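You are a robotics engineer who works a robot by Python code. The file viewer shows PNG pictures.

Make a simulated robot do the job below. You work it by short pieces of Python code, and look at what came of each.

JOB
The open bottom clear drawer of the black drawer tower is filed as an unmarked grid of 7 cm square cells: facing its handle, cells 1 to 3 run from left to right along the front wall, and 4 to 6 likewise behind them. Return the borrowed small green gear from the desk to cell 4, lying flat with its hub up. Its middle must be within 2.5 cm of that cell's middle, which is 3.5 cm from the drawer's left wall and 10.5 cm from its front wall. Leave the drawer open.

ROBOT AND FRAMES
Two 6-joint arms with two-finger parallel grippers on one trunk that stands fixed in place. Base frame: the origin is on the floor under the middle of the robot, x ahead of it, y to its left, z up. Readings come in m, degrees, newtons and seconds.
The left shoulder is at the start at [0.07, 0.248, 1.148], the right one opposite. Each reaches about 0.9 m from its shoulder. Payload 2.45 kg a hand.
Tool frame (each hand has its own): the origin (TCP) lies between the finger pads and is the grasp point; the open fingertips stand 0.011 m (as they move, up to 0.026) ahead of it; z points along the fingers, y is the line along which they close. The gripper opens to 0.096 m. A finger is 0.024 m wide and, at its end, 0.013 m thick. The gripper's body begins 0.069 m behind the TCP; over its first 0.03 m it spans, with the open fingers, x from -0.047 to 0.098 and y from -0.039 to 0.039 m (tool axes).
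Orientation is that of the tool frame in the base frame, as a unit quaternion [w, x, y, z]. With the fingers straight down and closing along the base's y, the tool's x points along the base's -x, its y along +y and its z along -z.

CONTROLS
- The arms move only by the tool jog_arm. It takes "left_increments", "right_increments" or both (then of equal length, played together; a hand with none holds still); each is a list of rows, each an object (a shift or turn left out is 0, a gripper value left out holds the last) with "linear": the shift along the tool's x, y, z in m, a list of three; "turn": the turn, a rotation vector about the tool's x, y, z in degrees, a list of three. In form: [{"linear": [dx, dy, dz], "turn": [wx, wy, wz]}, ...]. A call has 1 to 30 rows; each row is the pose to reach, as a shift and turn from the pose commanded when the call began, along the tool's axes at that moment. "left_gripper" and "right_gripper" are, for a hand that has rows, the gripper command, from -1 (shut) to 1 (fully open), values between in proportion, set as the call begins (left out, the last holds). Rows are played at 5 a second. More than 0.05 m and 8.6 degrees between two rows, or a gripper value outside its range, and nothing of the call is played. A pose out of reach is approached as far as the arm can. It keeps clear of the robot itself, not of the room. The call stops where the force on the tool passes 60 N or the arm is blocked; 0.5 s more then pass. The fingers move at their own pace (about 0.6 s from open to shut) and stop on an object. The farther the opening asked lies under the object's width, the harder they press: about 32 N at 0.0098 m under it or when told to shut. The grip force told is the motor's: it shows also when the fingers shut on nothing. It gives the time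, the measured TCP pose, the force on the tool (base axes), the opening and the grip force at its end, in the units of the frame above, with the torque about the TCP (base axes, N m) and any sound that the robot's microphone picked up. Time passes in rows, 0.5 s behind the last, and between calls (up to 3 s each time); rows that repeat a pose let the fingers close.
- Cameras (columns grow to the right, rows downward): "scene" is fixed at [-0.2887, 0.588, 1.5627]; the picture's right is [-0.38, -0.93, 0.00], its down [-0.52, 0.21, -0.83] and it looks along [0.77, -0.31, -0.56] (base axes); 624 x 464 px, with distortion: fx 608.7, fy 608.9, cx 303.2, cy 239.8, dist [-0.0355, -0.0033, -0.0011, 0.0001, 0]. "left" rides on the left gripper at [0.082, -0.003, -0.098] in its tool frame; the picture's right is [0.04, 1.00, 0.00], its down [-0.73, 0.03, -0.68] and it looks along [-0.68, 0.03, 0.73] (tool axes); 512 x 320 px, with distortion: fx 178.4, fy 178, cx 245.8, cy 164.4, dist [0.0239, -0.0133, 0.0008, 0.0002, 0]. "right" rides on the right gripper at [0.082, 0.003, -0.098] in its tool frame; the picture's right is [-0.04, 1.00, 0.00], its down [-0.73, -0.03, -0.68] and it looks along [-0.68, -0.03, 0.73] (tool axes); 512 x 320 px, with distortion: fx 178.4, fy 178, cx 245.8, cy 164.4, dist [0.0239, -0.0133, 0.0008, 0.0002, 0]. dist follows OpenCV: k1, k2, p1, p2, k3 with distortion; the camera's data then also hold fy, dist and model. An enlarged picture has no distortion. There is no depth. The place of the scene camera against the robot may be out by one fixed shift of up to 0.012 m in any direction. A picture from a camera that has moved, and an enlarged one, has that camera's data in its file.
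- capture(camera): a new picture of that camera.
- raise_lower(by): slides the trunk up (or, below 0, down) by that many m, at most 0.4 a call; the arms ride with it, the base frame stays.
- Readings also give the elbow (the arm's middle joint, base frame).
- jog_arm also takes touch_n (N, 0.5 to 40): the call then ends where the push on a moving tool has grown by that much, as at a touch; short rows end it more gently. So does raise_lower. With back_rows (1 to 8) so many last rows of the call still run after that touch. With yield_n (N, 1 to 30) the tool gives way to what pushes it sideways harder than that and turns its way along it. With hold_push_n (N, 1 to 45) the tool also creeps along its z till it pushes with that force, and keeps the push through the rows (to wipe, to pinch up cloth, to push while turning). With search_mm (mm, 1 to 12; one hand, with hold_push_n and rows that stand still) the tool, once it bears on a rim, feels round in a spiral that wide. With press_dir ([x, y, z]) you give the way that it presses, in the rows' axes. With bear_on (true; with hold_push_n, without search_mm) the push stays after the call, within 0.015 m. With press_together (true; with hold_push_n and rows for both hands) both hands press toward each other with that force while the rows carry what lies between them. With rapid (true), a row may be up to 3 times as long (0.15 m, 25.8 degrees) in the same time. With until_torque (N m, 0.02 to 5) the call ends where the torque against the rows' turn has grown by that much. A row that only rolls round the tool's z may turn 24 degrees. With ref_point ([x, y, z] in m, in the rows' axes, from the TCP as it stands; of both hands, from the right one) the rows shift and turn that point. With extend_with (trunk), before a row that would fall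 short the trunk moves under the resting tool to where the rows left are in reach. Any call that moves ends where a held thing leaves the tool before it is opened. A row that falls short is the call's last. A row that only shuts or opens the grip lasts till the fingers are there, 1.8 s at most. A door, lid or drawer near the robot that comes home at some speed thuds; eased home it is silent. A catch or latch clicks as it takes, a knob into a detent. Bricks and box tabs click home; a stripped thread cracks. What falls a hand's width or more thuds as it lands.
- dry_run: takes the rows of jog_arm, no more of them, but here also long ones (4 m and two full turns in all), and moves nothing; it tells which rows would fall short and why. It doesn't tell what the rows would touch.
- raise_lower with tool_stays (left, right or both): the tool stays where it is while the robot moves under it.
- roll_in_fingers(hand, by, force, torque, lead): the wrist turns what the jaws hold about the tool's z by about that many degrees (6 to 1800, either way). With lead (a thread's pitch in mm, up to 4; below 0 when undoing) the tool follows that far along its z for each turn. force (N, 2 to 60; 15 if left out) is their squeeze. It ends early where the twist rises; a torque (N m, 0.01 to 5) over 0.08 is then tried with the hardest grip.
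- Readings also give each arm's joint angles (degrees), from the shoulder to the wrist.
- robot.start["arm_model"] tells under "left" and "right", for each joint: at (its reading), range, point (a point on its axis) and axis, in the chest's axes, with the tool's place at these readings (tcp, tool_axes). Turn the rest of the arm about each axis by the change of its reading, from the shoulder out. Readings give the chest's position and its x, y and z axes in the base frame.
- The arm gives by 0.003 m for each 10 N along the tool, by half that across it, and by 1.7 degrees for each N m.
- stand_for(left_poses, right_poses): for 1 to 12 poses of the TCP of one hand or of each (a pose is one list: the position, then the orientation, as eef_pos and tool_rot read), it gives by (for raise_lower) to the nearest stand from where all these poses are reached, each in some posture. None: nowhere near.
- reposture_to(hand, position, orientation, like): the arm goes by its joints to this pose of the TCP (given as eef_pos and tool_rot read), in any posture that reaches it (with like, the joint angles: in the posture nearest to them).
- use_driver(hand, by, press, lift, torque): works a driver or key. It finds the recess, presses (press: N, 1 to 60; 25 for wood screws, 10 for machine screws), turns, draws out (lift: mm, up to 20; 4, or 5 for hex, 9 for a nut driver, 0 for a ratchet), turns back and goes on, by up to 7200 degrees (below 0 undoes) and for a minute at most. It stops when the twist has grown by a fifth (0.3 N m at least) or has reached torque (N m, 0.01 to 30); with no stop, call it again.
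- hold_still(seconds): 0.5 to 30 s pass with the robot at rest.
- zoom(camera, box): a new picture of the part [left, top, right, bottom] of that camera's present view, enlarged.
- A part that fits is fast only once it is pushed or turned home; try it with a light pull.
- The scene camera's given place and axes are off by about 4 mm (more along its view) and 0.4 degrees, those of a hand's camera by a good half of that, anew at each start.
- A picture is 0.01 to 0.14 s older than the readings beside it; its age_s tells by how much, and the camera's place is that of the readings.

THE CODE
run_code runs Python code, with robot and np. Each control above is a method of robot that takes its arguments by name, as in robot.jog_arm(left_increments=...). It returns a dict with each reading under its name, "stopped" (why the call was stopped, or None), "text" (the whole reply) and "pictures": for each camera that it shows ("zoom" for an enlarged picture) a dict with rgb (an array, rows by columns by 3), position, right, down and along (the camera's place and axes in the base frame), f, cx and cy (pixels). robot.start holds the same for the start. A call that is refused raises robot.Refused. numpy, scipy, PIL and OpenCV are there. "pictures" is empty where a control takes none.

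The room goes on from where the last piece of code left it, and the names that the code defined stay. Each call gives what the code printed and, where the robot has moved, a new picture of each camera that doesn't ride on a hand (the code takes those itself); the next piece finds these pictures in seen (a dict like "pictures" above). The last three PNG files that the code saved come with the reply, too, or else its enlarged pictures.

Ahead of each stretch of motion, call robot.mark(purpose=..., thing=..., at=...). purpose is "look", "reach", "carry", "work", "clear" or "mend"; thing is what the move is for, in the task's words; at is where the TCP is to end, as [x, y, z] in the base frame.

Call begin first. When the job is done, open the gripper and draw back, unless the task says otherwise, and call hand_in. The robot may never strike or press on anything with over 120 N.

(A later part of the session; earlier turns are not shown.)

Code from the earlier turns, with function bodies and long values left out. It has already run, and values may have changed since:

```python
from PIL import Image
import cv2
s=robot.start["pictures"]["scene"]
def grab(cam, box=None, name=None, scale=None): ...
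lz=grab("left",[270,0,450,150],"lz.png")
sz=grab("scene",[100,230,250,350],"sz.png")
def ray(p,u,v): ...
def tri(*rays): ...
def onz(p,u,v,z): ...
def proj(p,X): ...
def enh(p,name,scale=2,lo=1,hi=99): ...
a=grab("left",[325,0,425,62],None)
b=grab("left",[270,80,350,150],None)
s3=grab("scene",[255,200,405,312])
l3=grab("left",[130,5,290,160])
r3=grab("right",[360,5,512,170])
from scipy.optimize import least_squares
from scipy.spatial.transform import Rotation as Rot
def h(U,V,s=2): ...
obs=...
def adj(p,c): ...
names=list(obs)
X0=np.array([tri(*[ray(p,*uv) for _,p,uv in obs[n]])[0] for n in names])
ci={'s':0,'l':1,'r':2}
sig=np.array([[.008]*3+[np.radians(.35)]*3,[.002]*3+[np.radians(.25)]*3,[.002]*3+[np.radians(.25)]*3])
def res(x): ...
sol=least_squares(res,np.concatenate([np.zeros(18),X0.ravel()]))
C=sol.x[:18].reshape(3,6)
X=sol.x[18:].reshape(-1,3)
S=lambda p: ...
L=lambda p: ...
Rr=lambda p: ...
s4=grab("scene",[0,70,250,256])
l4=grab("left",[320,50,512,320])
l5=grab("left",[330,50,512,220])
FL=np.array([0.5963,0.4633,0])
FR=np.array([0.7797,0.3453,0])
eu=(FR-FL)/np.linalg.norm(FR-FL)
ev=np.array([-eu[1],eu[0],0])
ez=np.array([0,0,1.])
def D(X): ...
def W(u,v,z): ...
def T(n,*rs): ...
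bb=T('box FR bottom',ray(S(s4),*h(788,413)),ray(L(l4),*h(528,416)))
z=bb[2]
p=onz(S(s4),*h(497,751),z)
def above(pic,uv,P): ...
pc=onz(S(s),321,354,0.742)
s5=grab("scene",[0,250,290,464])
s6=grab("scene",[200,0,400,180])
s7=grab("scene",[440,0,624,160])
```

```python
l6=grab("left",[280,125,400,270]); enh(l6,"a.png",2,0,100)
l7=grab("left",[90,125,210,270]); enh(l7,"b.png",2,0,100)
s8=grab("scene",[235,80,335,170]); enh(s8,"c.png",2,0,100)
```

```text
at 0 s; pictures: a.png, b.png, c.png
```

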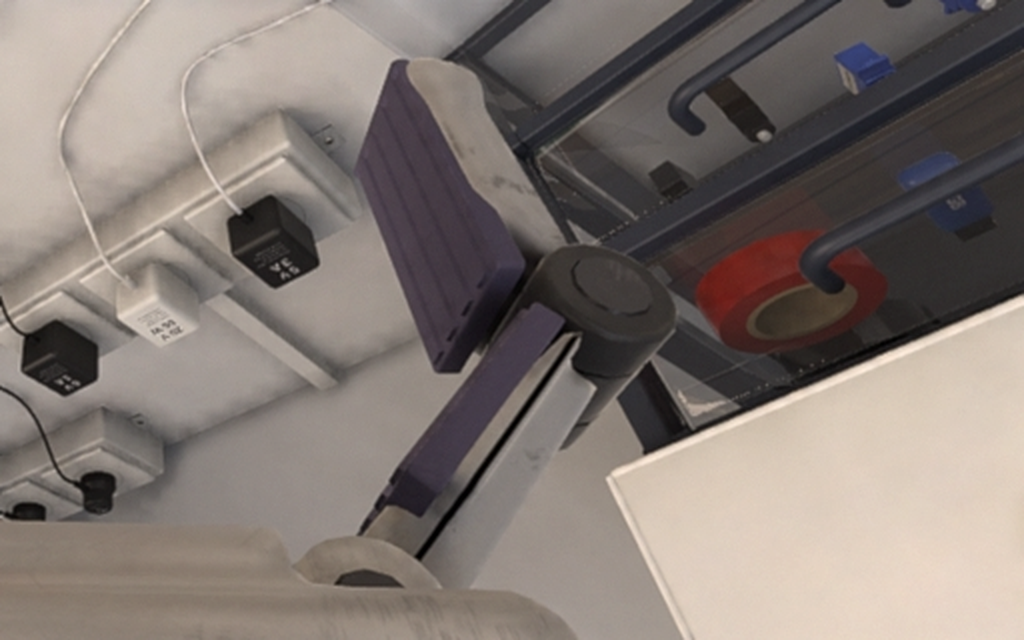

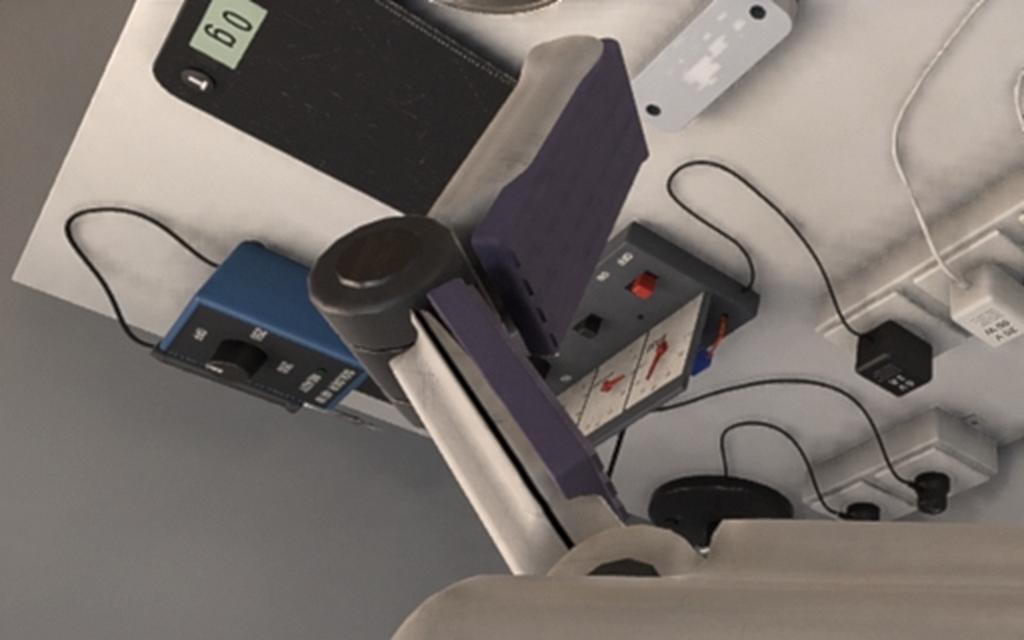

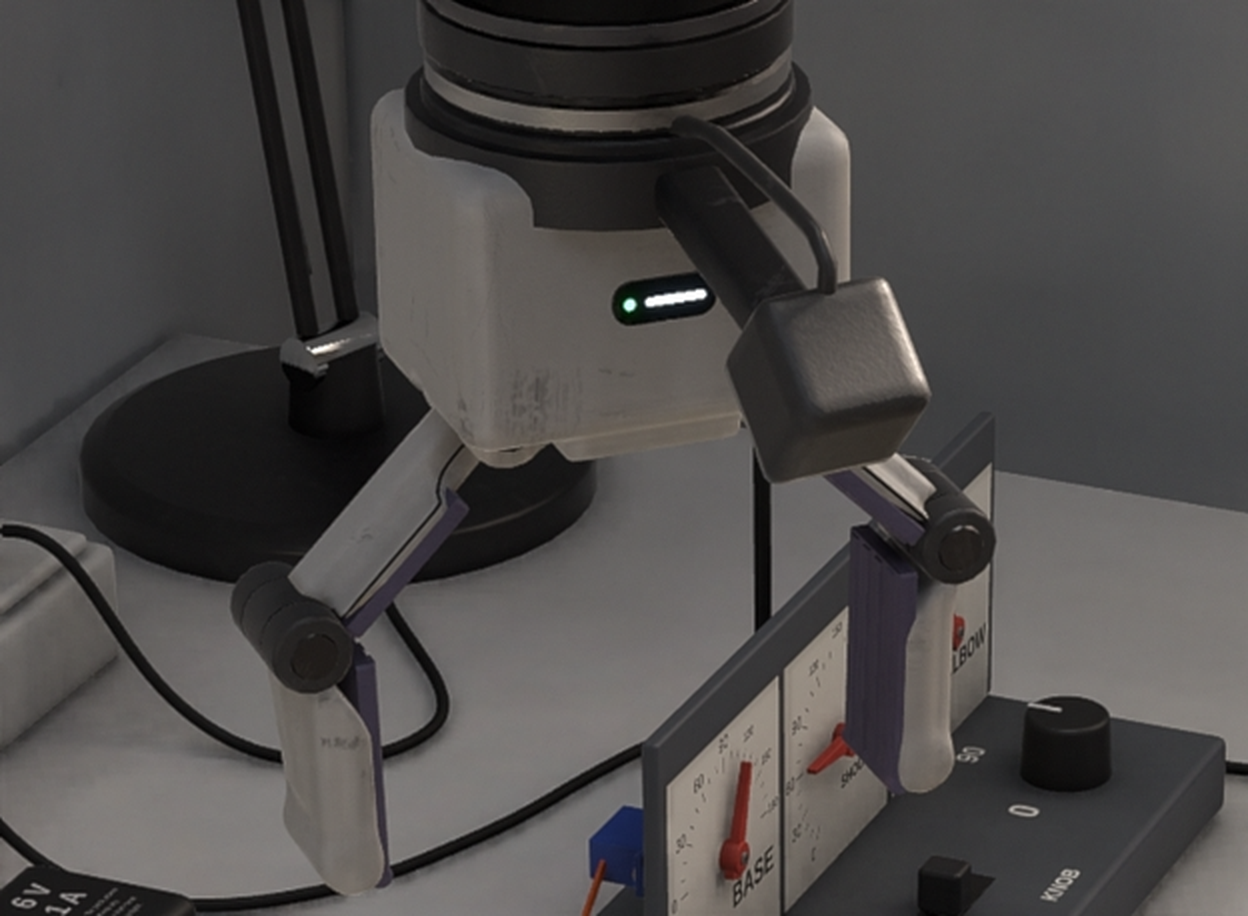

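```python
def Rq(q): return Rot.from_quat([q[1],q[2],q[3],q[0]]).as_matrix()
def qR(R): x,y,z,w=Rot.from_matrix(R).as_quat(); return [w,x,y,z]
P0=np.array(robot.start['left_eef_pos']);R0=Rq(robot.start['left_tool_rot'])
def tl(X): return R0.T@(X-P0)
def onplane(p,uv,axis,val):
    o,d=ray(p,*uv); o=tl(o); d=R0.T@d; return o+d*(val-o[axis])/d[axis]
print('pad +y tip near',onplane(l6,h(393,62),1,0.048),'far',onplane(l6,h(356,174),1,0.048),'root near',onplane(l6,h(492,265),1,.048),'far',onplane(l6,h(436,370),1,.048))
print('pad -y tip near',onplane(l7,h(618,42),1,-0.048),'far',onplane(l7,h(648,154),1,-0.048))
for n,r1,r2 in [('knuckle+',ray(l6,*h(612,283)),ray(S(s8),*h(314,656))),('knuckle-',ray(l7,*h(378,250)),ray(S(s8),*h(961,546)))]:
    Xk,e=tri(r1,r2); print(n,tl(Xk),e)
for xx in (0.012,0.014,0.016):
    print(xx,onplane(l6,h(612,283),0,xx),onplane(l7,h(378,250),0,xx),'outer',onplane(l6,h(676,312),0,xx-.001),onplane(l7,h(309,280),0,xx-.001))
print('base pivot',onplane(l6,h(372,590),0,.014),onplane(l7,h(622,580),0,.014))
print('scene',onplane(S(s8),h(314,656),0,.014),onplane(S(s8),h(961,546),0,.014),onplane(S(s8),h(278,660),0,.014))
print('wrist silhouettes',[onplane(S(s6),h(*uv),0,0) for uv in [(448,420),(632,400),(440,360),(642,350),(400,230),(415,160),(450,115)]])
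def toolR(yaw,tilt,roll=0):
    # yaw: direction of camera side from -v toward -u (deg); tilt: wrist leans to camera side
    c=-np.cos(np.radians(yaw))*ev-np.sin(np.radians(yaw))*eu
    t=np.radians(tilt)
    z=-np.cos(t)*ez-np.sin(t)*c; x=np.cos(t)*c-np.sin(t)*ez
    R=np.stack([x,np.cross(z,x),z],1)
    return R@Rot.from_rotvec([np.radians(roll),0,0]).as_matrix()
def row(P,R,Pc,Rc): return {"linear":(Rc.T@(P-Pc)).tolist(),"turn":np.degrees(Rot.from_matrix(Rc.T@R).as_rotvec()).tolist()}
Rg=toolR(0,12)
poses=[W(0.034,-0.04,0.85),W(0.034,-0.033,0.772),W(0.034,-0.04,0.88),W(0.04,0.08,0.88),W(0.04,0.098,0.786)]
print(robot.dry_run(left_increments=[row(p,Rg,P0,R0) for p in poses])['text'])
print(robot.stand_for(left_poses=[list(p)+qR(Rg) for p in poses])['text'])
```

```text
pad +y tip near [0.009  0.048  0.0103] far [-0.0153  0.048   0.0093] root near [ 0.0094  0.048  -0.034 ] far [-0.0123  0.048  -0.0348]
pad -y tip near [ 0.0142 -0.048   0.0023] far [-0.008  -0.048   0.0022]
knuckle+ [ 0.0113  0.0603 -0.038 ] [3.27828793195335e-06, 3.278287931689277e-06]
knuckle- [ 0.0153 -0.0608 -0.0404] [0.00045275806348190164, 0.0004527580634818681]
0.012 [ 0.012   0.0596 -0.0386] [ 0.012  -0.0639 -0.0379] outer [ 0.011   0.0661 -0.0419] [ 0.011  -0.0699 -0.0417]
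0.014 [ 0.014   0.0578 -0.0403] [ 0.014  -0.0622 -0.0396] outer [ 0.013   0.0641 -0.0435] [ 0.013  -0.0681 -0.0433]
0.016 [ 0.016  0.056 -0.042] [ 0.016  -0.0605 -0.0414] outer [ 0.015   0.0621 -0.045 ] [ 0.015  -0.0662 -0.0449]
base pivot [ 0.014   0.0216 -0.0738] [ 0.014  -0.0258 -0.0737]
scene [ 0.014   0.0611 -0.0393] [ 0.014  -0.0611 -0.0394] [ 0.014   0.0677 -0.0397]
wrist silhouettes [array([ 0.    ,  0.0323, -0.1441]), array([ 0.    , -0.0344, -0.1423]), array([ 0.    ,  0.0342, -0.1648]), array([ 0.    , -0.0381, -0.1592]), array([ 0.    ,  0.0461, -0.209 ]), array([ 0.    ,  0.04  , -0.2305]), array([ 0.    ,  0.0277, -0.2433])]
every row is in reach
by: -0.1
at 0 s; pictures: scene
```

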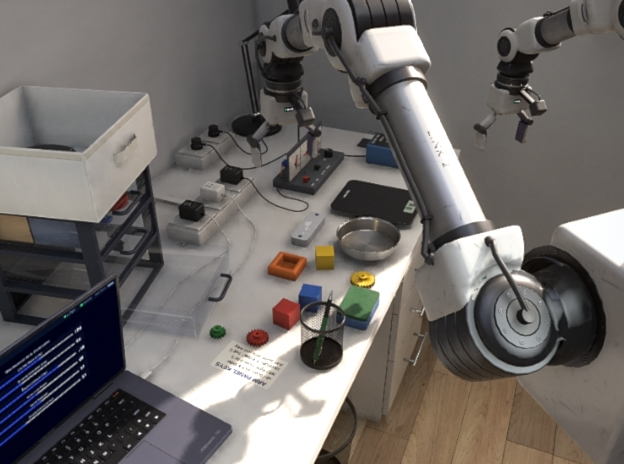

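```python
sg=grab("scene",[200,317,236,345]); enh(sg,"a.png",2,0,100)
def ortho(p,z,u0,u1,v0,v1,res=0.0002):
    us=np.arange(u0,u1,res);vs=np.arange(v1,v0,-res)
    U,V=np.meshgrid(us,vs); P=FL+U.reshape(-1,1)*eu+V.reshape(-1,1)*ev+z*ez
    uv=proj(p,P).reshape(U.shape+(2,)).astype(np.float32)
    im=cv2.remap(np.ascontiguousarray(p['rgb']),uv[...,0],uv[...,1],cv2.INTER_CUBIC)
    ov=im.copy()
    for u in np.arange(np.ceil(u0*100),u1*100):
        x=int(round((u/100-u0)/res)); cv2.line(ov,(x,0),(x,im.shape[0]),(255,255,0),1); cv2.putText(ov,str(int(u)),(x+2,12),0,0.45,(255,0,0),2)
    for v in np.arange(np.ceil(v0*100),v1*100):
        y=int(round((v1-v/100)/res)); cv2.line(ov,(0,y),(im.shape[1],y),(255,255,0),1); cv2.putText(ov,str(int(v)),(2,y-2),0,0.45,(255,0,0),2)
    return cv2.addWeighted(im,.65,ov,.35,0)
Image.fromarray(np.hstack([ortho(L(lz),0.798,0.0,0.12,-0.06,0.02),ortho(S(sz),0.798,0,0.12,-0.06,0.02)])).save("b.png")
Image.fromarray(np.hstack([ortho(L(a),0.7565,0.0,0.06,-0.06,0.01,.0001),ortho(S(sg),0.7565,0,0.06,-0.06,0.01,.0001)])).save("c.png")
M=robot.start['arm_model']['left']
def fk(q,chest=np.array(robot.start['chest position']),CA=np.array(robot.start['chest axes']).T):
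    R=np.eye(3);t=np.zeros(3);pts=[]
    for i in range(7):
        p=np.array(M['point'][i]);ax=np.array(M['axis'][i])
        pts.append(chest+CA@(R@p+t))
        Ri=Rot.from_rotvec(ax*np.radians(q[i]-M['at'][i])).as_matrix()
        t=t+R@(p-Ri@p);R=R@Ri
    return chest+CA@(R@np.array(M['tcp'])+t),CA@R@np.array(M['tool_axes']).T,np.array(pts)
def ik(P,R,q0):
    def f(q):
        p,r,_=fk(q);return np.concatenate([p-P,0.3*Rot.from_matrix(R.T@r).as_rotvec(),[q[2]*1e-3]])
    so=least_squares(f,q0);return so.x,so.cost
q=np.array(M['at'])
for P,R in [(W(.028,-.055,.865),toolR(15,12)),(W(.032,-.037,.776),toolR(15,12)),(W(.041,.075,.88),toolR(0,12)),(W(.041,.096,.79),toolR(0,12))]:
    q,c=ik(P,R,q);pts=fk(q)[2];print(np.round(q),c,'elbow',D(pts[3]),'wrist',D(pts[5]))
```

```text
[125.  19.  -0.  95. -45. -23.  66.] 2.0696108290182966e-17 elbow [-0.1332 -0.1935  1.3238] wrist [ 0.0169 -0.0964  1.0671]
[111.  19.  -0.  86. -42. -17.  64.] 4.997025333909719e-22 elbow [-0.1029 -0.1784  1.2474] wrist [ 0.0209 -0.0784  0.9781]
[114.  24.  -0.  62. -24. -42.  52.] 1.5082290719354388e-14 elbow [-0.1315 -0.1616  1.257 ] wrist [0.041  0.0321 1.0821]
[ 98.  23.   0.  48. -15. -41.  45.] 1.5398534236461518e-12 elbow [-0.1137 -0.1546  1.1675] wrist [0.041  0.0531 0.9921]
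at 0 s; pictures: a.png, b.png, c.png
```

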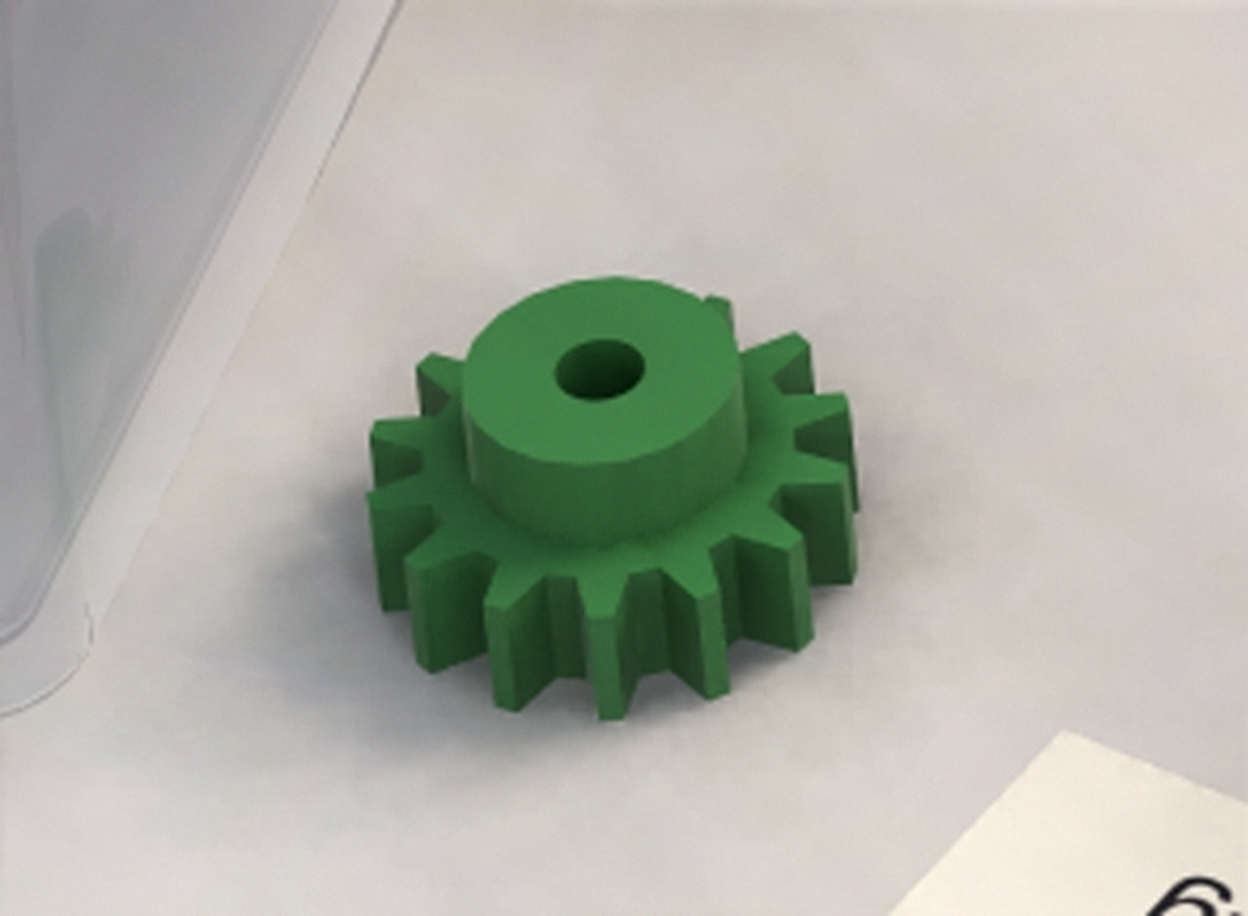

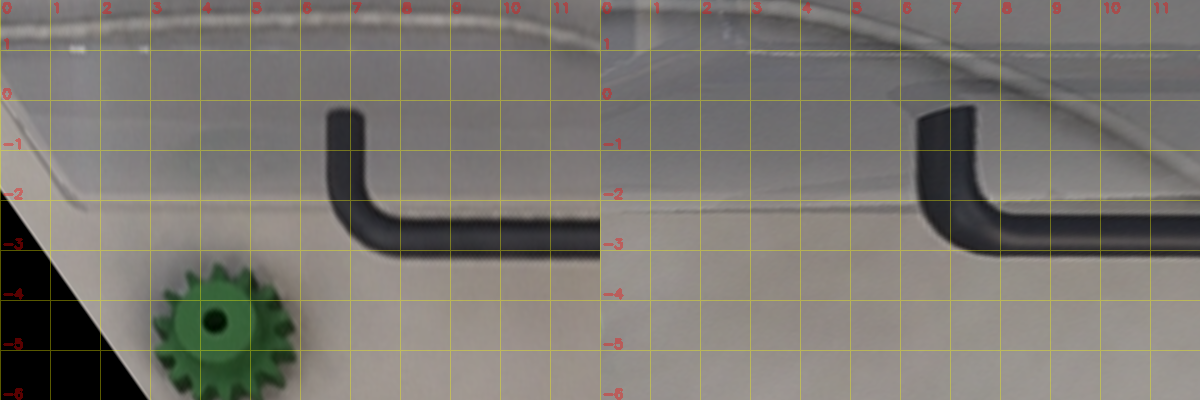

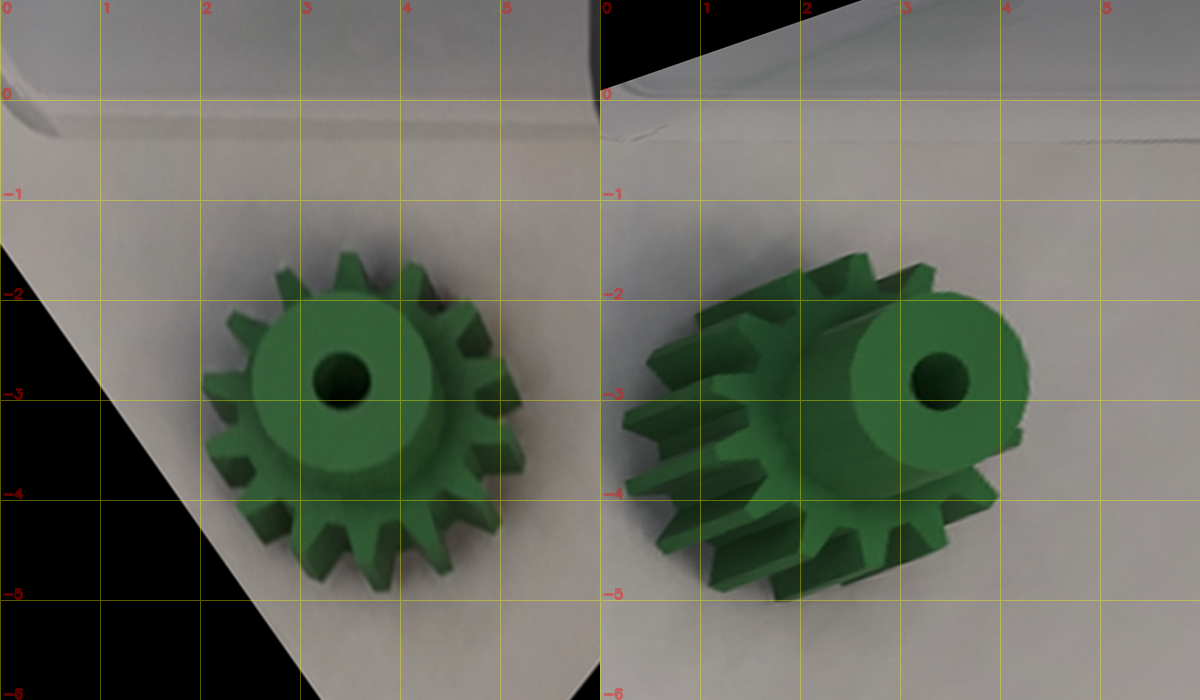

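```python
from scipy.spatial.transform import Slerp
from math import comb
def bez(ctrl,n,R_a,R_b,rot_end=1.0,rot_start=0.0):
    ctrl=np.array(ctrl);k=len(ctrl)-1
    t=np.linspace(0,1,400)
    B=sum(comb(k,i)*((1-t)**(k-i)*t**i)[:,None]*ctrl[i] for i in range(k+1))
    sl=np.concatenate([[0],np.cumsum(np.linalg.norm(np.diff(B,axis=0),axis=1))]);sl/=sl[-1]
    tt=np.arange(1,n+1)/n; ss=0.5-0.5*np.cos(np.pi*tt)
    P=np.stack([np.interp(ss,sl,B[:,j]) for j in range(3)],1)
    sp=Slerp([0,1],Rot.from_matrix([R_a,R_b]))
    rr=np.clip((tt-rot_start)/(rot_end-rot_start),0,1); rr=0.5-0.5*np.cos(np.pi*rr)
    return [(p,sp(r_).as_matrix()) for p,r_ in zip(P,rr)]
Pc,Rc=P0.copy(),R0.copy()
def play(path,**kw):
    global Pc,Rc,last
    last=robot.jog_arm(left_increments=[row(p,R,Pc,Rc) for p,R in path],**kw)
    Pm=np.array(last['left_eef_pos']);Rm=Rq(last['left_tool_rot'])
    if last['stopped']: Pc,Rc=Pm,Rm
    else: Pc,Rc=path[-1]
    print(last['text']); print('D',D(Pm),'err',Pm-path[-1][0],np.degrees(Rot.from_matrix(path[-1][1].T@Rm).as_rotvec()))
    return last
Rg=toolR(15,10)
G=W(0.0341,-0.0281,0.7565)
def grasp_tcp(G,R,depth=0.0042,xoff=0.003): return G-depth*ez-0.026*R[:,2]+xoff*R[:,0]
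Pg=grasp_tcp(G,Rg); Ppre=Pg-0.06*Rg[:,2]
path=bez([P0,Ppre-0.13*Rg[:,2],Ppre],14,R0,Rg,rot_end=0.9)
print(robot.dry_run(left_increments=[row(p,R,Pc,Rc) for p,R in path])['text'])
robot.mark(purpose="reach",thing="small green gear",at=Ppre.tolist())
play(path,left_gripper=0.029/0.048-1)
m1=grab("left",None,"a.png",2)
uv=proj(m1,G)[0];print(uv)
m1z=grab("left",[int(uv[0]-70),int(uv[1]-55),int(uv[0]+70),int(uv[1]+33)],"b.png",2)
s9=grab("scene",[165,255,285,350],"c.png",2)
st1=last
```

```text
every row is in reach
time: 3.9
left_eef_pos: [0.5966, 0.4089, 0.8374]
left_tool_rot: [0.081, -0.359, 0.929, 0.029]
left_ft_force: [0.5, 0.0, 0.8]
left_wrist_torque: [0.03, 0.0, 0.01]
left_finger_gap: 0.0291
left_finger_force: 0.1
left_joint angles: [120.9, 20.2, 0.0, 92.2, -39.7, -22.3, 60.3]
left_elbow: [0.3876, 0.3805, 1.3029]
right_eef_pos: [0.6799, -0.2488, 1.0098]
right_tool_rot: [-0.001, 0.0, 1.0, 0.0]
right_ft_force: [0.8, 0.4, -0.1]
right_wrist_torque: [-0.01, -0.01, 0.0]
right_finger_gap: 0.0961
right_finger_force: 0.0
right_joint angles: [126.8, 0.0, 0.0, 66.8, 0.0, -59.9, 0.0]
right_elbow: [0.3873, -0.2466, 1.351]
left joints allow a turn about the tool's z of: [230.0, -110.0]
trunk travel left (down, up): [-0.633, 0.207]
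chest position: [0.006, -0.0003, 1.1475]
chest axes: [[1.0, 0.0, -0.0047], [0.0, 1.0, -0.0007], [0.0047, 0.0007, 1.0]]
D [ 0.0297 -0.0456  0.8374] err [ 0.0001 -0.0003  0.0009] [ 0.2427  0.1286 -0.0353]
[246.6275 110.2428]
at 4 s; pictures: scene, a.png, b.png, c.png
```

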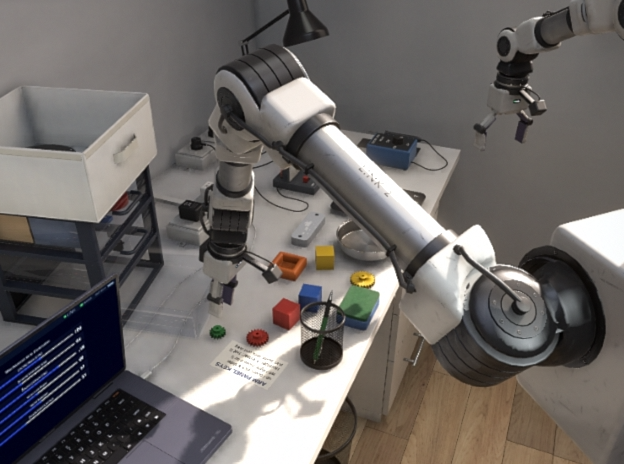

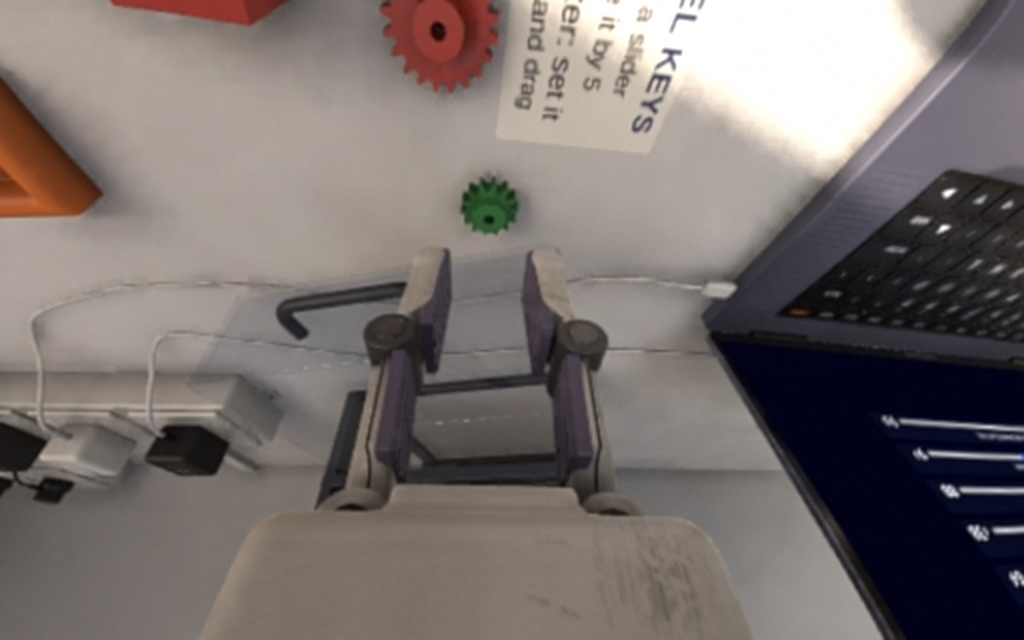

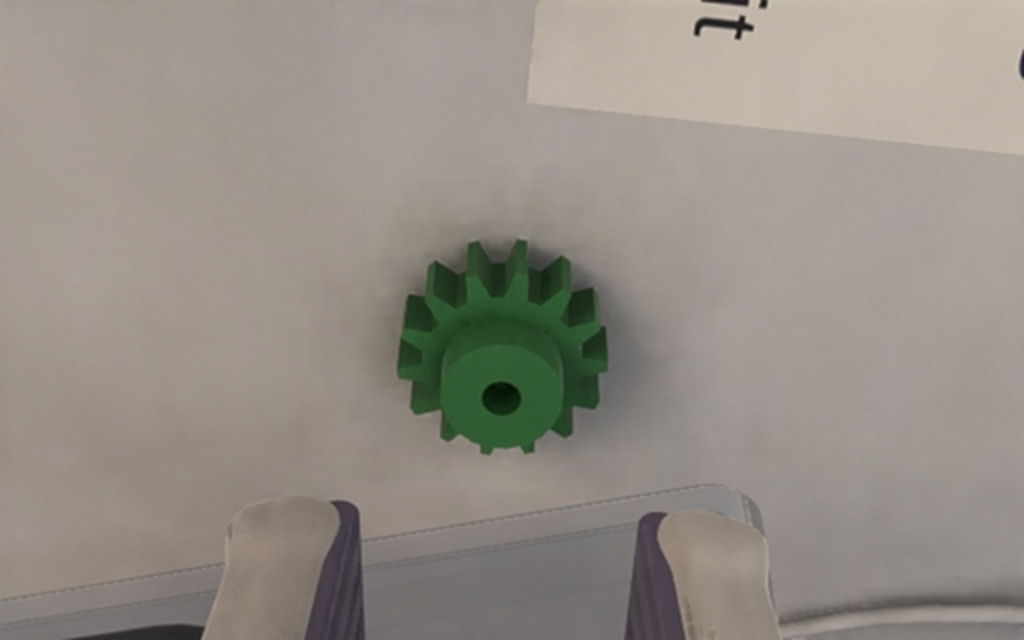

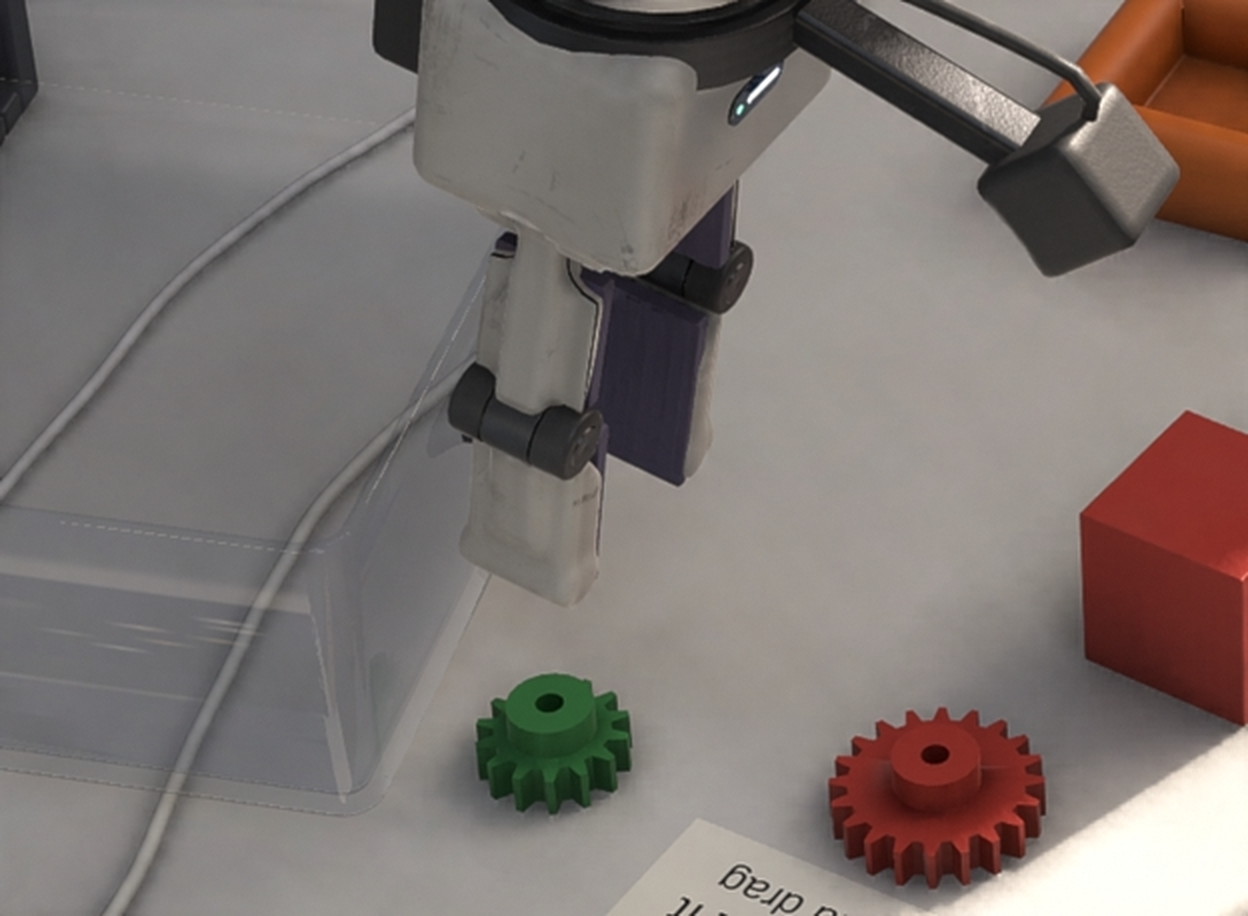

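```python
m2=grab("left",[175,115,311,200],"a.png",2)
m3=grab("left",[185,0,335,90],"b.png",2)
m4=grab("left",[90,125,210,200]); enh(m4,"c.png",2,0,100)
```

```text
at 4 s; pictures: a.png, b.png, c.png
```

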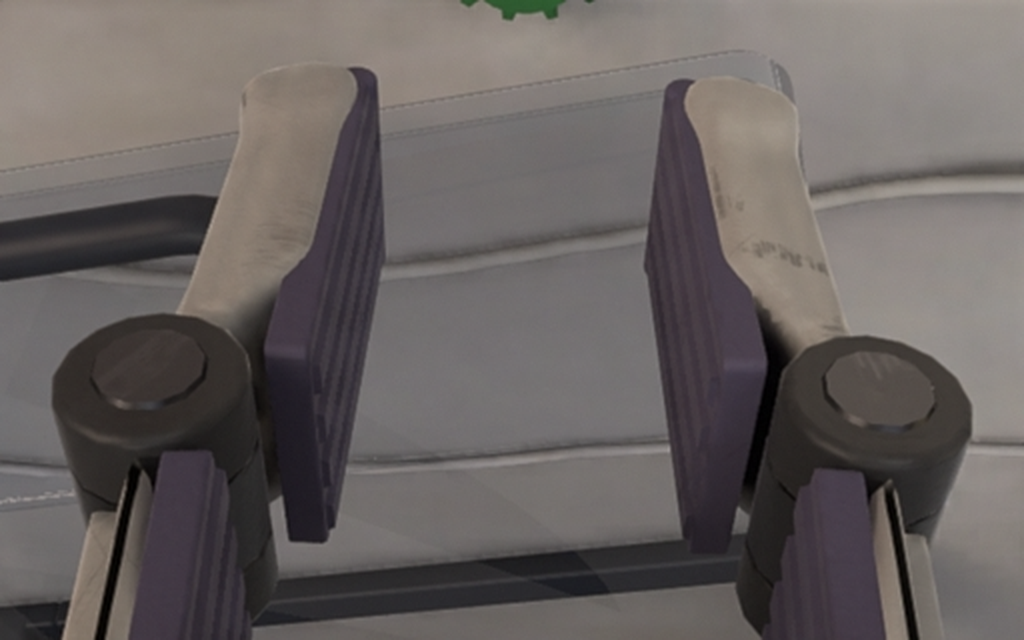

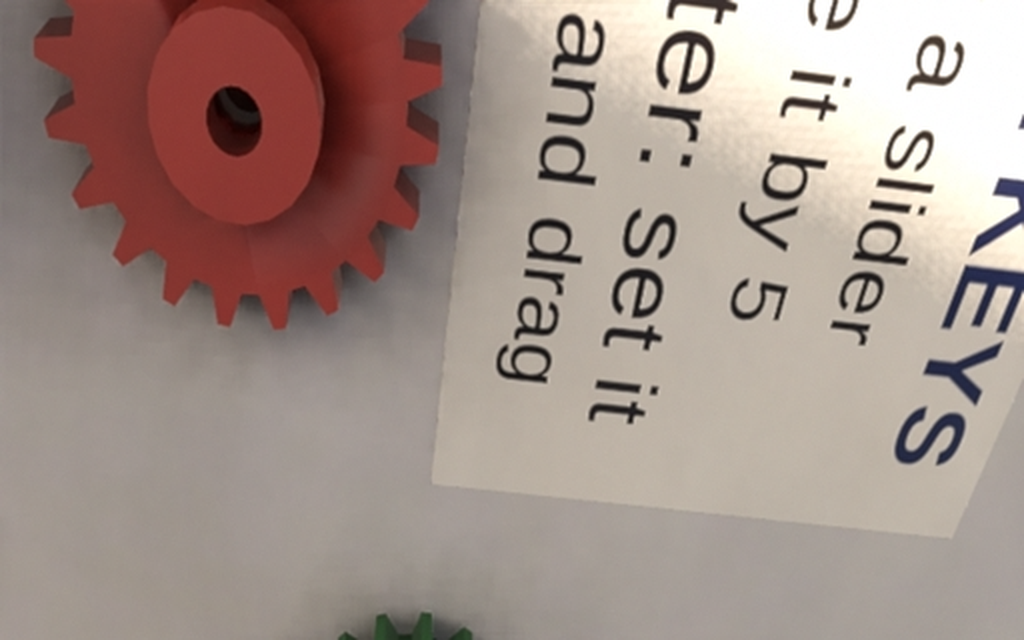

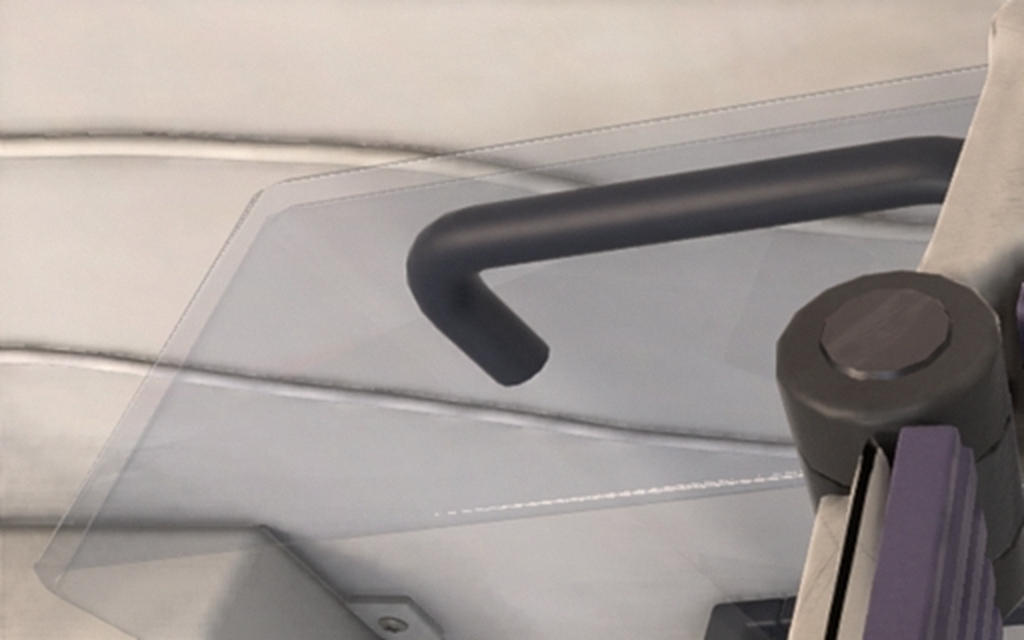

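```python
def camR(p): return np.stack([p['right'],p['down'],p['along']],1)
CT=R0.T@camR(l3); ct=R0.T@(np.array(l3['position'])-P0)
def toolpose(p):
    R=Rot.from_matrix(camR(p)@CT.T).as_matrix(); return np.array(p['position'])-R@ct,R
def adjT(p,c):
    P,R=toolpose(p); return adj(p,np.concatenate([R@c[:3],R@c[3:]]))
obs['gear']=[('s',s9,h(549.5,702.5)),('l',a,h(224,156)),('l',m1z,h(501.5,398.5))]
obs['rgear']=[('s',s9,h(935,754)),('l',m3,h(234.5,121))]
obs['paper']=[('s',s9,h(698,820)),('l',m3,h(432,484)),('l',m1z,h(527,103))]
obs['paper2']=[('s',s5,h(905,483)),('l',m3,h(952,538))]
obs['hR']=obs['hR'][:2]+[('l',m4,h(527,367))]
obs['screw']=[('s',sz,h(676,102)),('l',l6,h(328,140)),('l',m4,h(392,624))]
names=list(obs)
X0=np.array([tri(*[ray(p,*uv) for _,p,uv in obs[n]])[0] for n in names])
P1,R1=toolpose(m2)
kn=[(P0,R0,0.096,0,1,'l',l6,h(612,283)),(P0,R0,0.096,0,-1,'l',l7,h(378,250)),(P0,R0,.096,0,1,'s',s8,h(314,656)),(P0,R0,.096,0,-1,'s',s8,h(961,546)),
    (P1,R1,.0291,1,1,'l',m2,h(880,387)),(P1,R1,.0291,1,-1,'l',m2,h(148,365)),(P1,R1,.0291,1,1,'s',s9,h(585,447)),(P1,R1,.0291,1,-1,'s',s9,h(736,280))]
def AD(c,p,C): return adjT(p,C[1]) if c=='l' else adj(p,C[ci[c]])
def res2(x):
    C=x[:18].reshape(3,6);k=x[18:22];X=x[22:].reshape(-1,3);r=[(C/sig).ravel()]
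    for P,R,g,i,sg_,c,p,uv in kn:
        r.append((proj(AD(c,p,C),P+R@np.array([k[0],sg_*(g/2+k[1]),k[2+i]]))[0]-uv)/1.2)
    for n,Xi in zip(names,X):
        for c,p,uv in obs[n]:
            r.append((proj(AD(c,p,C),Xi)[0]-uv)/0.8)
    return np.concatenate(r)
sol=least_squares(res2,np.concatenate([np.zeros(18),[.014,.013,-.039,-.024],X0.ravel()]),x_scale=1e-3)
C=sol.x[:18].reshape(3,6);k=sol.x[18:22];X=sol.x[22:].reshape(-1,3)
cov=np.linalg.inv(sol.jac.T@sol.jac);sd=np.sqrt(np.diag(cov))
print(C[:,:3],np.degrees(C[:,3:]),sol.cost,k,sd[18:22])
for n,Xi,e in zip(names,X,sd[22:].reshape(-1,3)):print(n,Xi,D(Xi),e)
print(np.round(sol.fun[18:],1))
S=lambda p:adj(p,C[0]); L=lambda p:adjT(p,C[1])
G=X[names.index('gear')];print('gear in tool',R1.T@(G-P1))
def onplane1(p,uv,axis,val):
    o,d=ray(p,*uv); o=R1.T@(o-P1); d=R1.T@d; return o+d*(val-o[axis])/d[axis]
print('tip',onplane1(S(s9),h(680,486),1,-.0146),onplane1(S(s9),h(610,457),1,-.0146),onplane1(L(m2),h(645,262),1,.0146),onplane1(L(m2),h(385,256),1,-.0146))
```

```text
[[ 0.0097  0.0062  0.001 ]
 [-0.0014  0.0021  0.001 ]
 [ 0.0001  0.      0.0003]] [[-0.0028 -0.1908  0.2841]
 [ 0.1273  0.1222 -0.0672]
 [-0.0111  0.0149  0.0601]] 11.185487822597915 [ 0.0112  0.0133 -0.0375 -0.0224] [0.0009 0.0002 0.0016 0.0016]
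ygear [0.6559 0.0812 0.7558] [ 0.2568 -0.2891  0.7558] [0.0011 0.0007 0.0019]
hole1 [0.8446 0.1545 0.7619] [ 0.3759 -0.1253  0.7619] [0.0016 0.0009 0.0021]
hole2 [0.9195 0.08   0.7618] [ 0.4792 -0.1475  0.7618] [0.0021 0.001  0.0023]
pan [0.7658 0.0142 0.7509] [ 0.3856 -0.286   0.7509] [0.0014 0.0009 0.0022]
yc1 [0.732  0.1597 0.7795] [ 0.2784 -0.1819  0.7795] [0.0012 0.0007 0.0019]
yc2 [0.7193 0.1224 0.7792] [ 0.2879 -0.2201  0.7792] [0.0012 0.0007 0.0019]
yc3 [0.7556 0.1093 0.7795] [ 0.3255 -0.2115  0.7795] [0.0013 0.0007 0.0019]
yc4 [0.7691 0.1463 0.7794] [ 0.3168 -0.1731  0.7794] [0.0013 0.0008 0.0019]
ycb [0.7185 0.1229 0.7408] [ 0.287  -0.2201  0.7408] [0.0012 0.0007 0.002 ]
bc1 [0.6276 0.1915 0.7797] [ 0.1734 -0.2116  0.7797] [0.001  0.0006 0.0017]
bc2 [0.6511 0.2229 0.7794] [ 0.1761 -0.1726  0.7794] [0.001  0.0006 0.0017]
gear [0.6104 0.4212 0.7563] [ 0.0346 -0.0278  0.7563] [0.0007 0.0008 0.0016]
hL [0.6531 0.424  0.7981] [ 0.069  -0.0023  0.7981] [0.0008 0.0008 0.0016]
hR [0.7207 0.3808 0.7977] [ 0.1493 -0.0021  0.7977] [0.001  0.0008 0.0015]
rgear [0.5667 0.3531 0.7561] [ 0.0348 -0.1087  0.7561] [0.0006 0.0006 0.0017]
paper [0.5834 0.3991 0.7399] [ 0.0239 -0.061   0.7399] [0.0006 0.0008 0.0017]
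paper2 [0.5351 0.4574 0.7412] [-0.0483 -0.038   0.7412] [0.0005 0.0009 0.0017]
screw [0.947  0.4196 0.7428] [0.3186 0.153  0.7428] [0.0021 0.0013 0.0018]
[-0.2 -0.2  0.3  0.7 -0.5 -0.1  0.3  0.4  0.   0.4  0.2 -0.3 -0.  -0.1
  1.1  0.3  0.5  0.2  0.4  0.2  0.3  0.3  0.1 -0.   0.2  0.1 -0.  -0.1
  0.2 -0.1  0.4  0.4 -0.  -0.4  0.3 -0.2  0.7 -0.3 -0.   0.2  0.3  0.5
 -0.2  1.2  0.4 -0.2 -0.1  0.3 -0.4  0.1  0.2  0.3 -0.2  0.  -0.3 -0.8
 -0.   0.7  0.  -0.   0.1 -0.   0.   0.1 -0.8 -0.7 -0.4 -1.1 -0.8 -0.7
 -0.5 -0.2 -0.4 -0.  -0.2 -0.5 -0.   0.1 -0.2 -0.1  0.1  0.3  0.3  0.1
 -0.1  0.1  0.3  0.1 -0.6 -0.3 -0.3 -0.3 -0.8 -0.5  0.4 -0.2 -0.4 -0.5
  0.6  0.1  0.1  0.2 -0.5 -0.3 -0.1 -0.2  0.1 -0.1  0.2  0.1  0.   0.1
  0.2  0.5  0.2  0.7 -0.   0.2]
gear in tool [-0.0061  0.0005  0.083 ]
tip [ 0.0101 -0.0146  0.0238] [-0.0061 -0.0146  0.025 ] [-0.0114  0.0146  0.0214] [-0.0133 -0.0146  0.0233]
at 4 s; pictures: none, as the robot has not moved
```

```python
Pg=grasp_tcp(G,Rg,depth=0.0052,xoff=0.0035)
robot.mark(purpose="reach",thing="small green gear",at=Pg.tolist())
path=[(Pc+(Pg-Pc)*f,Rg) for f in np.linspace(0,1,13)[1:]]
play(path,touch_n=3.0)
m5=grab("left",[195,105,291,165],"a.png",2)
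s10=grab("scene",[180,290,260,350],"b.png",2)
```

```text
time: 6.8
left_eef_pos: [0.602, 0.4152, 0.7768]
left_tool_rot: [0.081, -0.359, 0.929, 0.03]
left_ft_force: [0.3, 0.4, -0.1]
left_wrist_torque: [-0.06, -0.07, -0.01]
left_finger_gap: 0.0291
left_finger_force: 0.1
left_joint angles: [111.8, 19.6, 0.0, 85.7, -35.9, -18.8, 57.0]
left_elbow: [0.4094, 0.3758, 1.25]
right_eef_pos: [0.6801, -0.2488, 1.0097]
right_tool_rot: [-0.001, 0.0, 1.0, 0.0]
right_ft_force: [0.9, -0.9, -0.8]
right_wrist_torque: [0.0, 0.03, -0.01]
right_finger_gap: 0.0961
right_finger_force: 0.0
right_joint angles: [126.8, 0.0, 0.0, 66.9, 0.0, -59.8, 0.0]
right_elbow: [0.3873, -0.2466, 1.351]
left joints allow a turn about the tool's z of: [230.0, -110.0]
trunk travel left (down, up): [-0.633, 0.207]
chest position: [0.0062, -0.0003, 1.1475]
chest axes: [[1.0, 0.0, -0.0049], [0.0, 1.0, -0.0007], [0.0049, 0.0007, 1.0]]
D [ 0.0308 -0.0374  0.7768] err [-0.0025 -0.0006  0.0007] [ 0.1362  0.0875 -0.026 ]
at 7 s; pictures: scene, a.png, b.png
```

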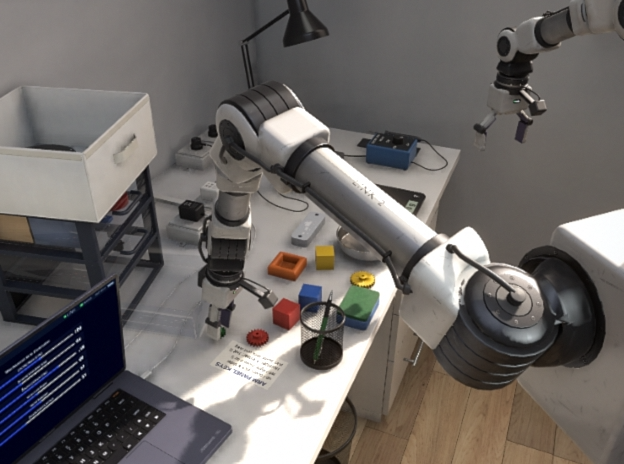

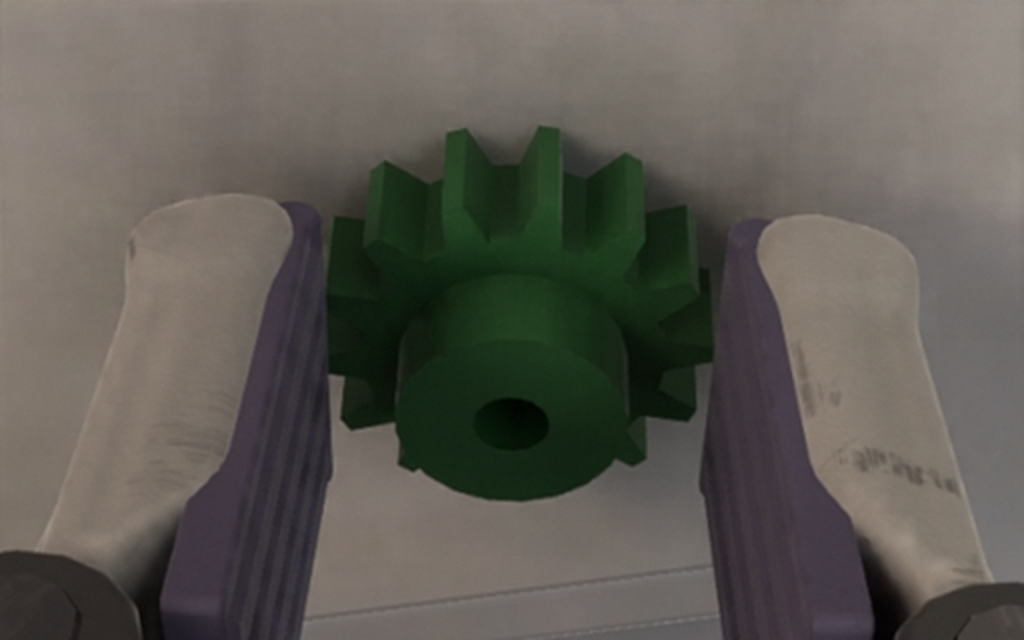

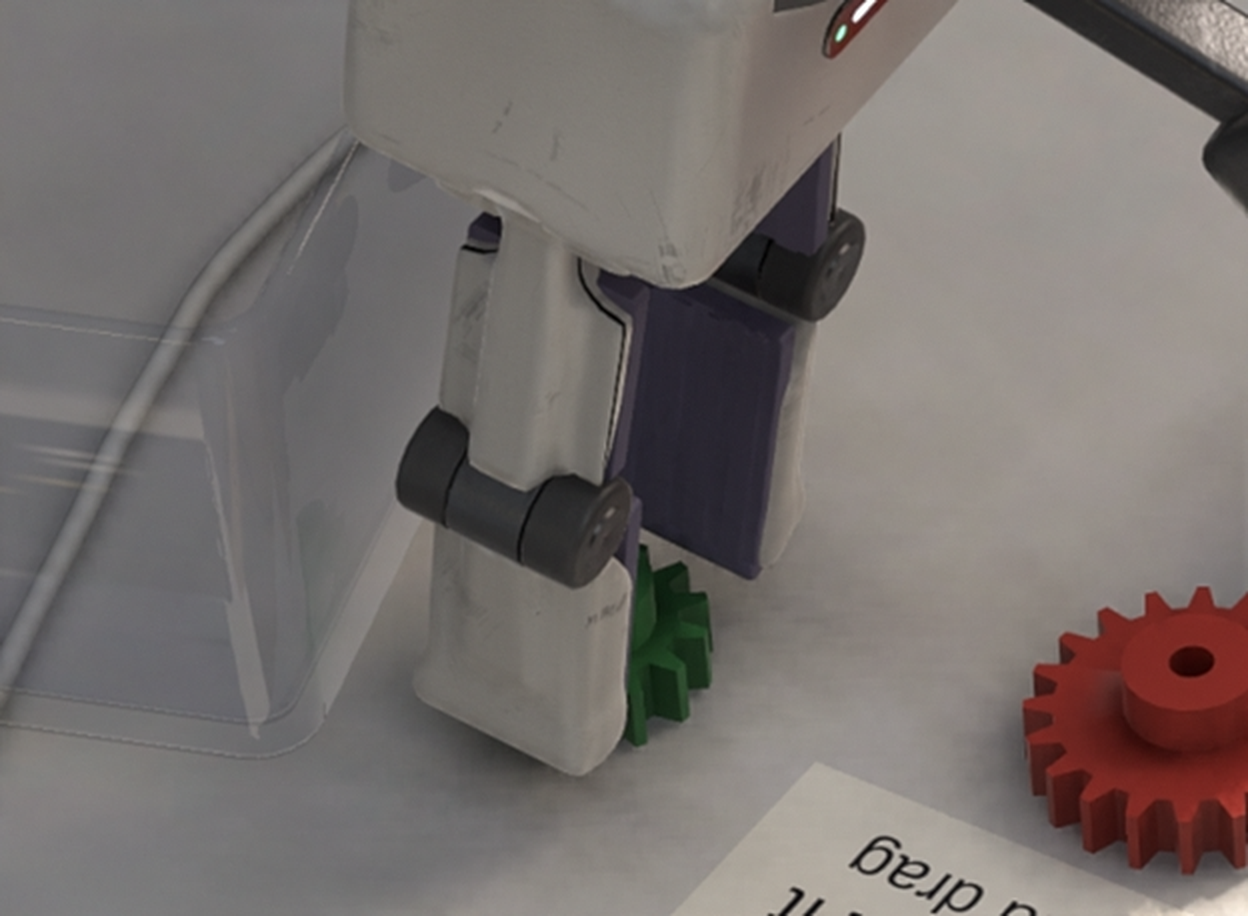

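```python
P1,R1=toolpose(m5)
Xg,e=tri(ray(L(m5),*h(511.5,424)),ray(L(m1z),*h(501.5,398.5)),ray(S(s9),*h(549.5,702.5)));print(Xg,e,R1.T@(Xg-P1))
Xg,e=tri(ray(L(m5),*h(511.5,424)),ray(L(m1z),*h(501.5,398.5)));print(Xg,e,R1.T@(Xg-P1))
print('hub width',np.linalg.norm(onz(L(m5),*h(395,413),G[2])-onz(L(m5),*h(629,418),G[2])))
for uv in [(755,579),(642,529)]:
    t=onplane1(S(s10),h(*uv),1,-.0146);print(t,P1+R1@t)
for uv in [(578,774),(418,697)]:
    t=onplane1(S(s10),h(*uv),1,.0255);print(t,P1+R1@t)
im=np.array(Image.open("b.png").convert("RGB"));im2=np.array(Image.open("a.png").convert("RGB"))
for I,p in ((im,S(s10)),(im2,L(m5))):
    for sy in (1,-1):
        pts=np.array([[.012,sy*.0146,.026],[-.012,sy*.0146,.026],[-.012,sy*.0146,-.018],[.012,sy*.0146,-.018]])
        cv2.polylines(I,[np.int32(proj(p,P1+pts@R1.T)*2+.5)],True,(255,255,0),1)
    for zz in (0,-.007):
        th=np.linspace(0,6.283,40);cv2.polylines(I,[np.int32(proj(p,G+np.stack([.009*np.cos(th),.009*np.sin(th),0*th+zz],1))*2+.5)],True,(255,0,0),1)
Image.fromarray(im).save("c.png");Image.fromarray(im2).save("d.png")
```

```text
[0.6103 0.4213 0.7569] [0.0007358015817766217, 0.0005059040216625139, 0.0003524663139409374] [-0.0051 -0.0005  0.0202]
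[0.6074 0.4184 0.7619] [0.00012020166568108218, 0.00012020166568071289] [-0.0019 -0.0006  0.0147]
hub width 0.01788413849339617
[ 0.0126 -0.0146  0.0226] [0.6072 0.3994 0.7516]
[-0.0045 -0.0146  0.0236] [0.6198 0.4108 0.7536]
[0.0114 0.0255 0.0234] [0.5813 0.43   0.7509]
[-0.0125  0.0255  0.024 ] [0.5988 0.4459 0.7545]
at 7 s; pictures: c.png, d.png
```

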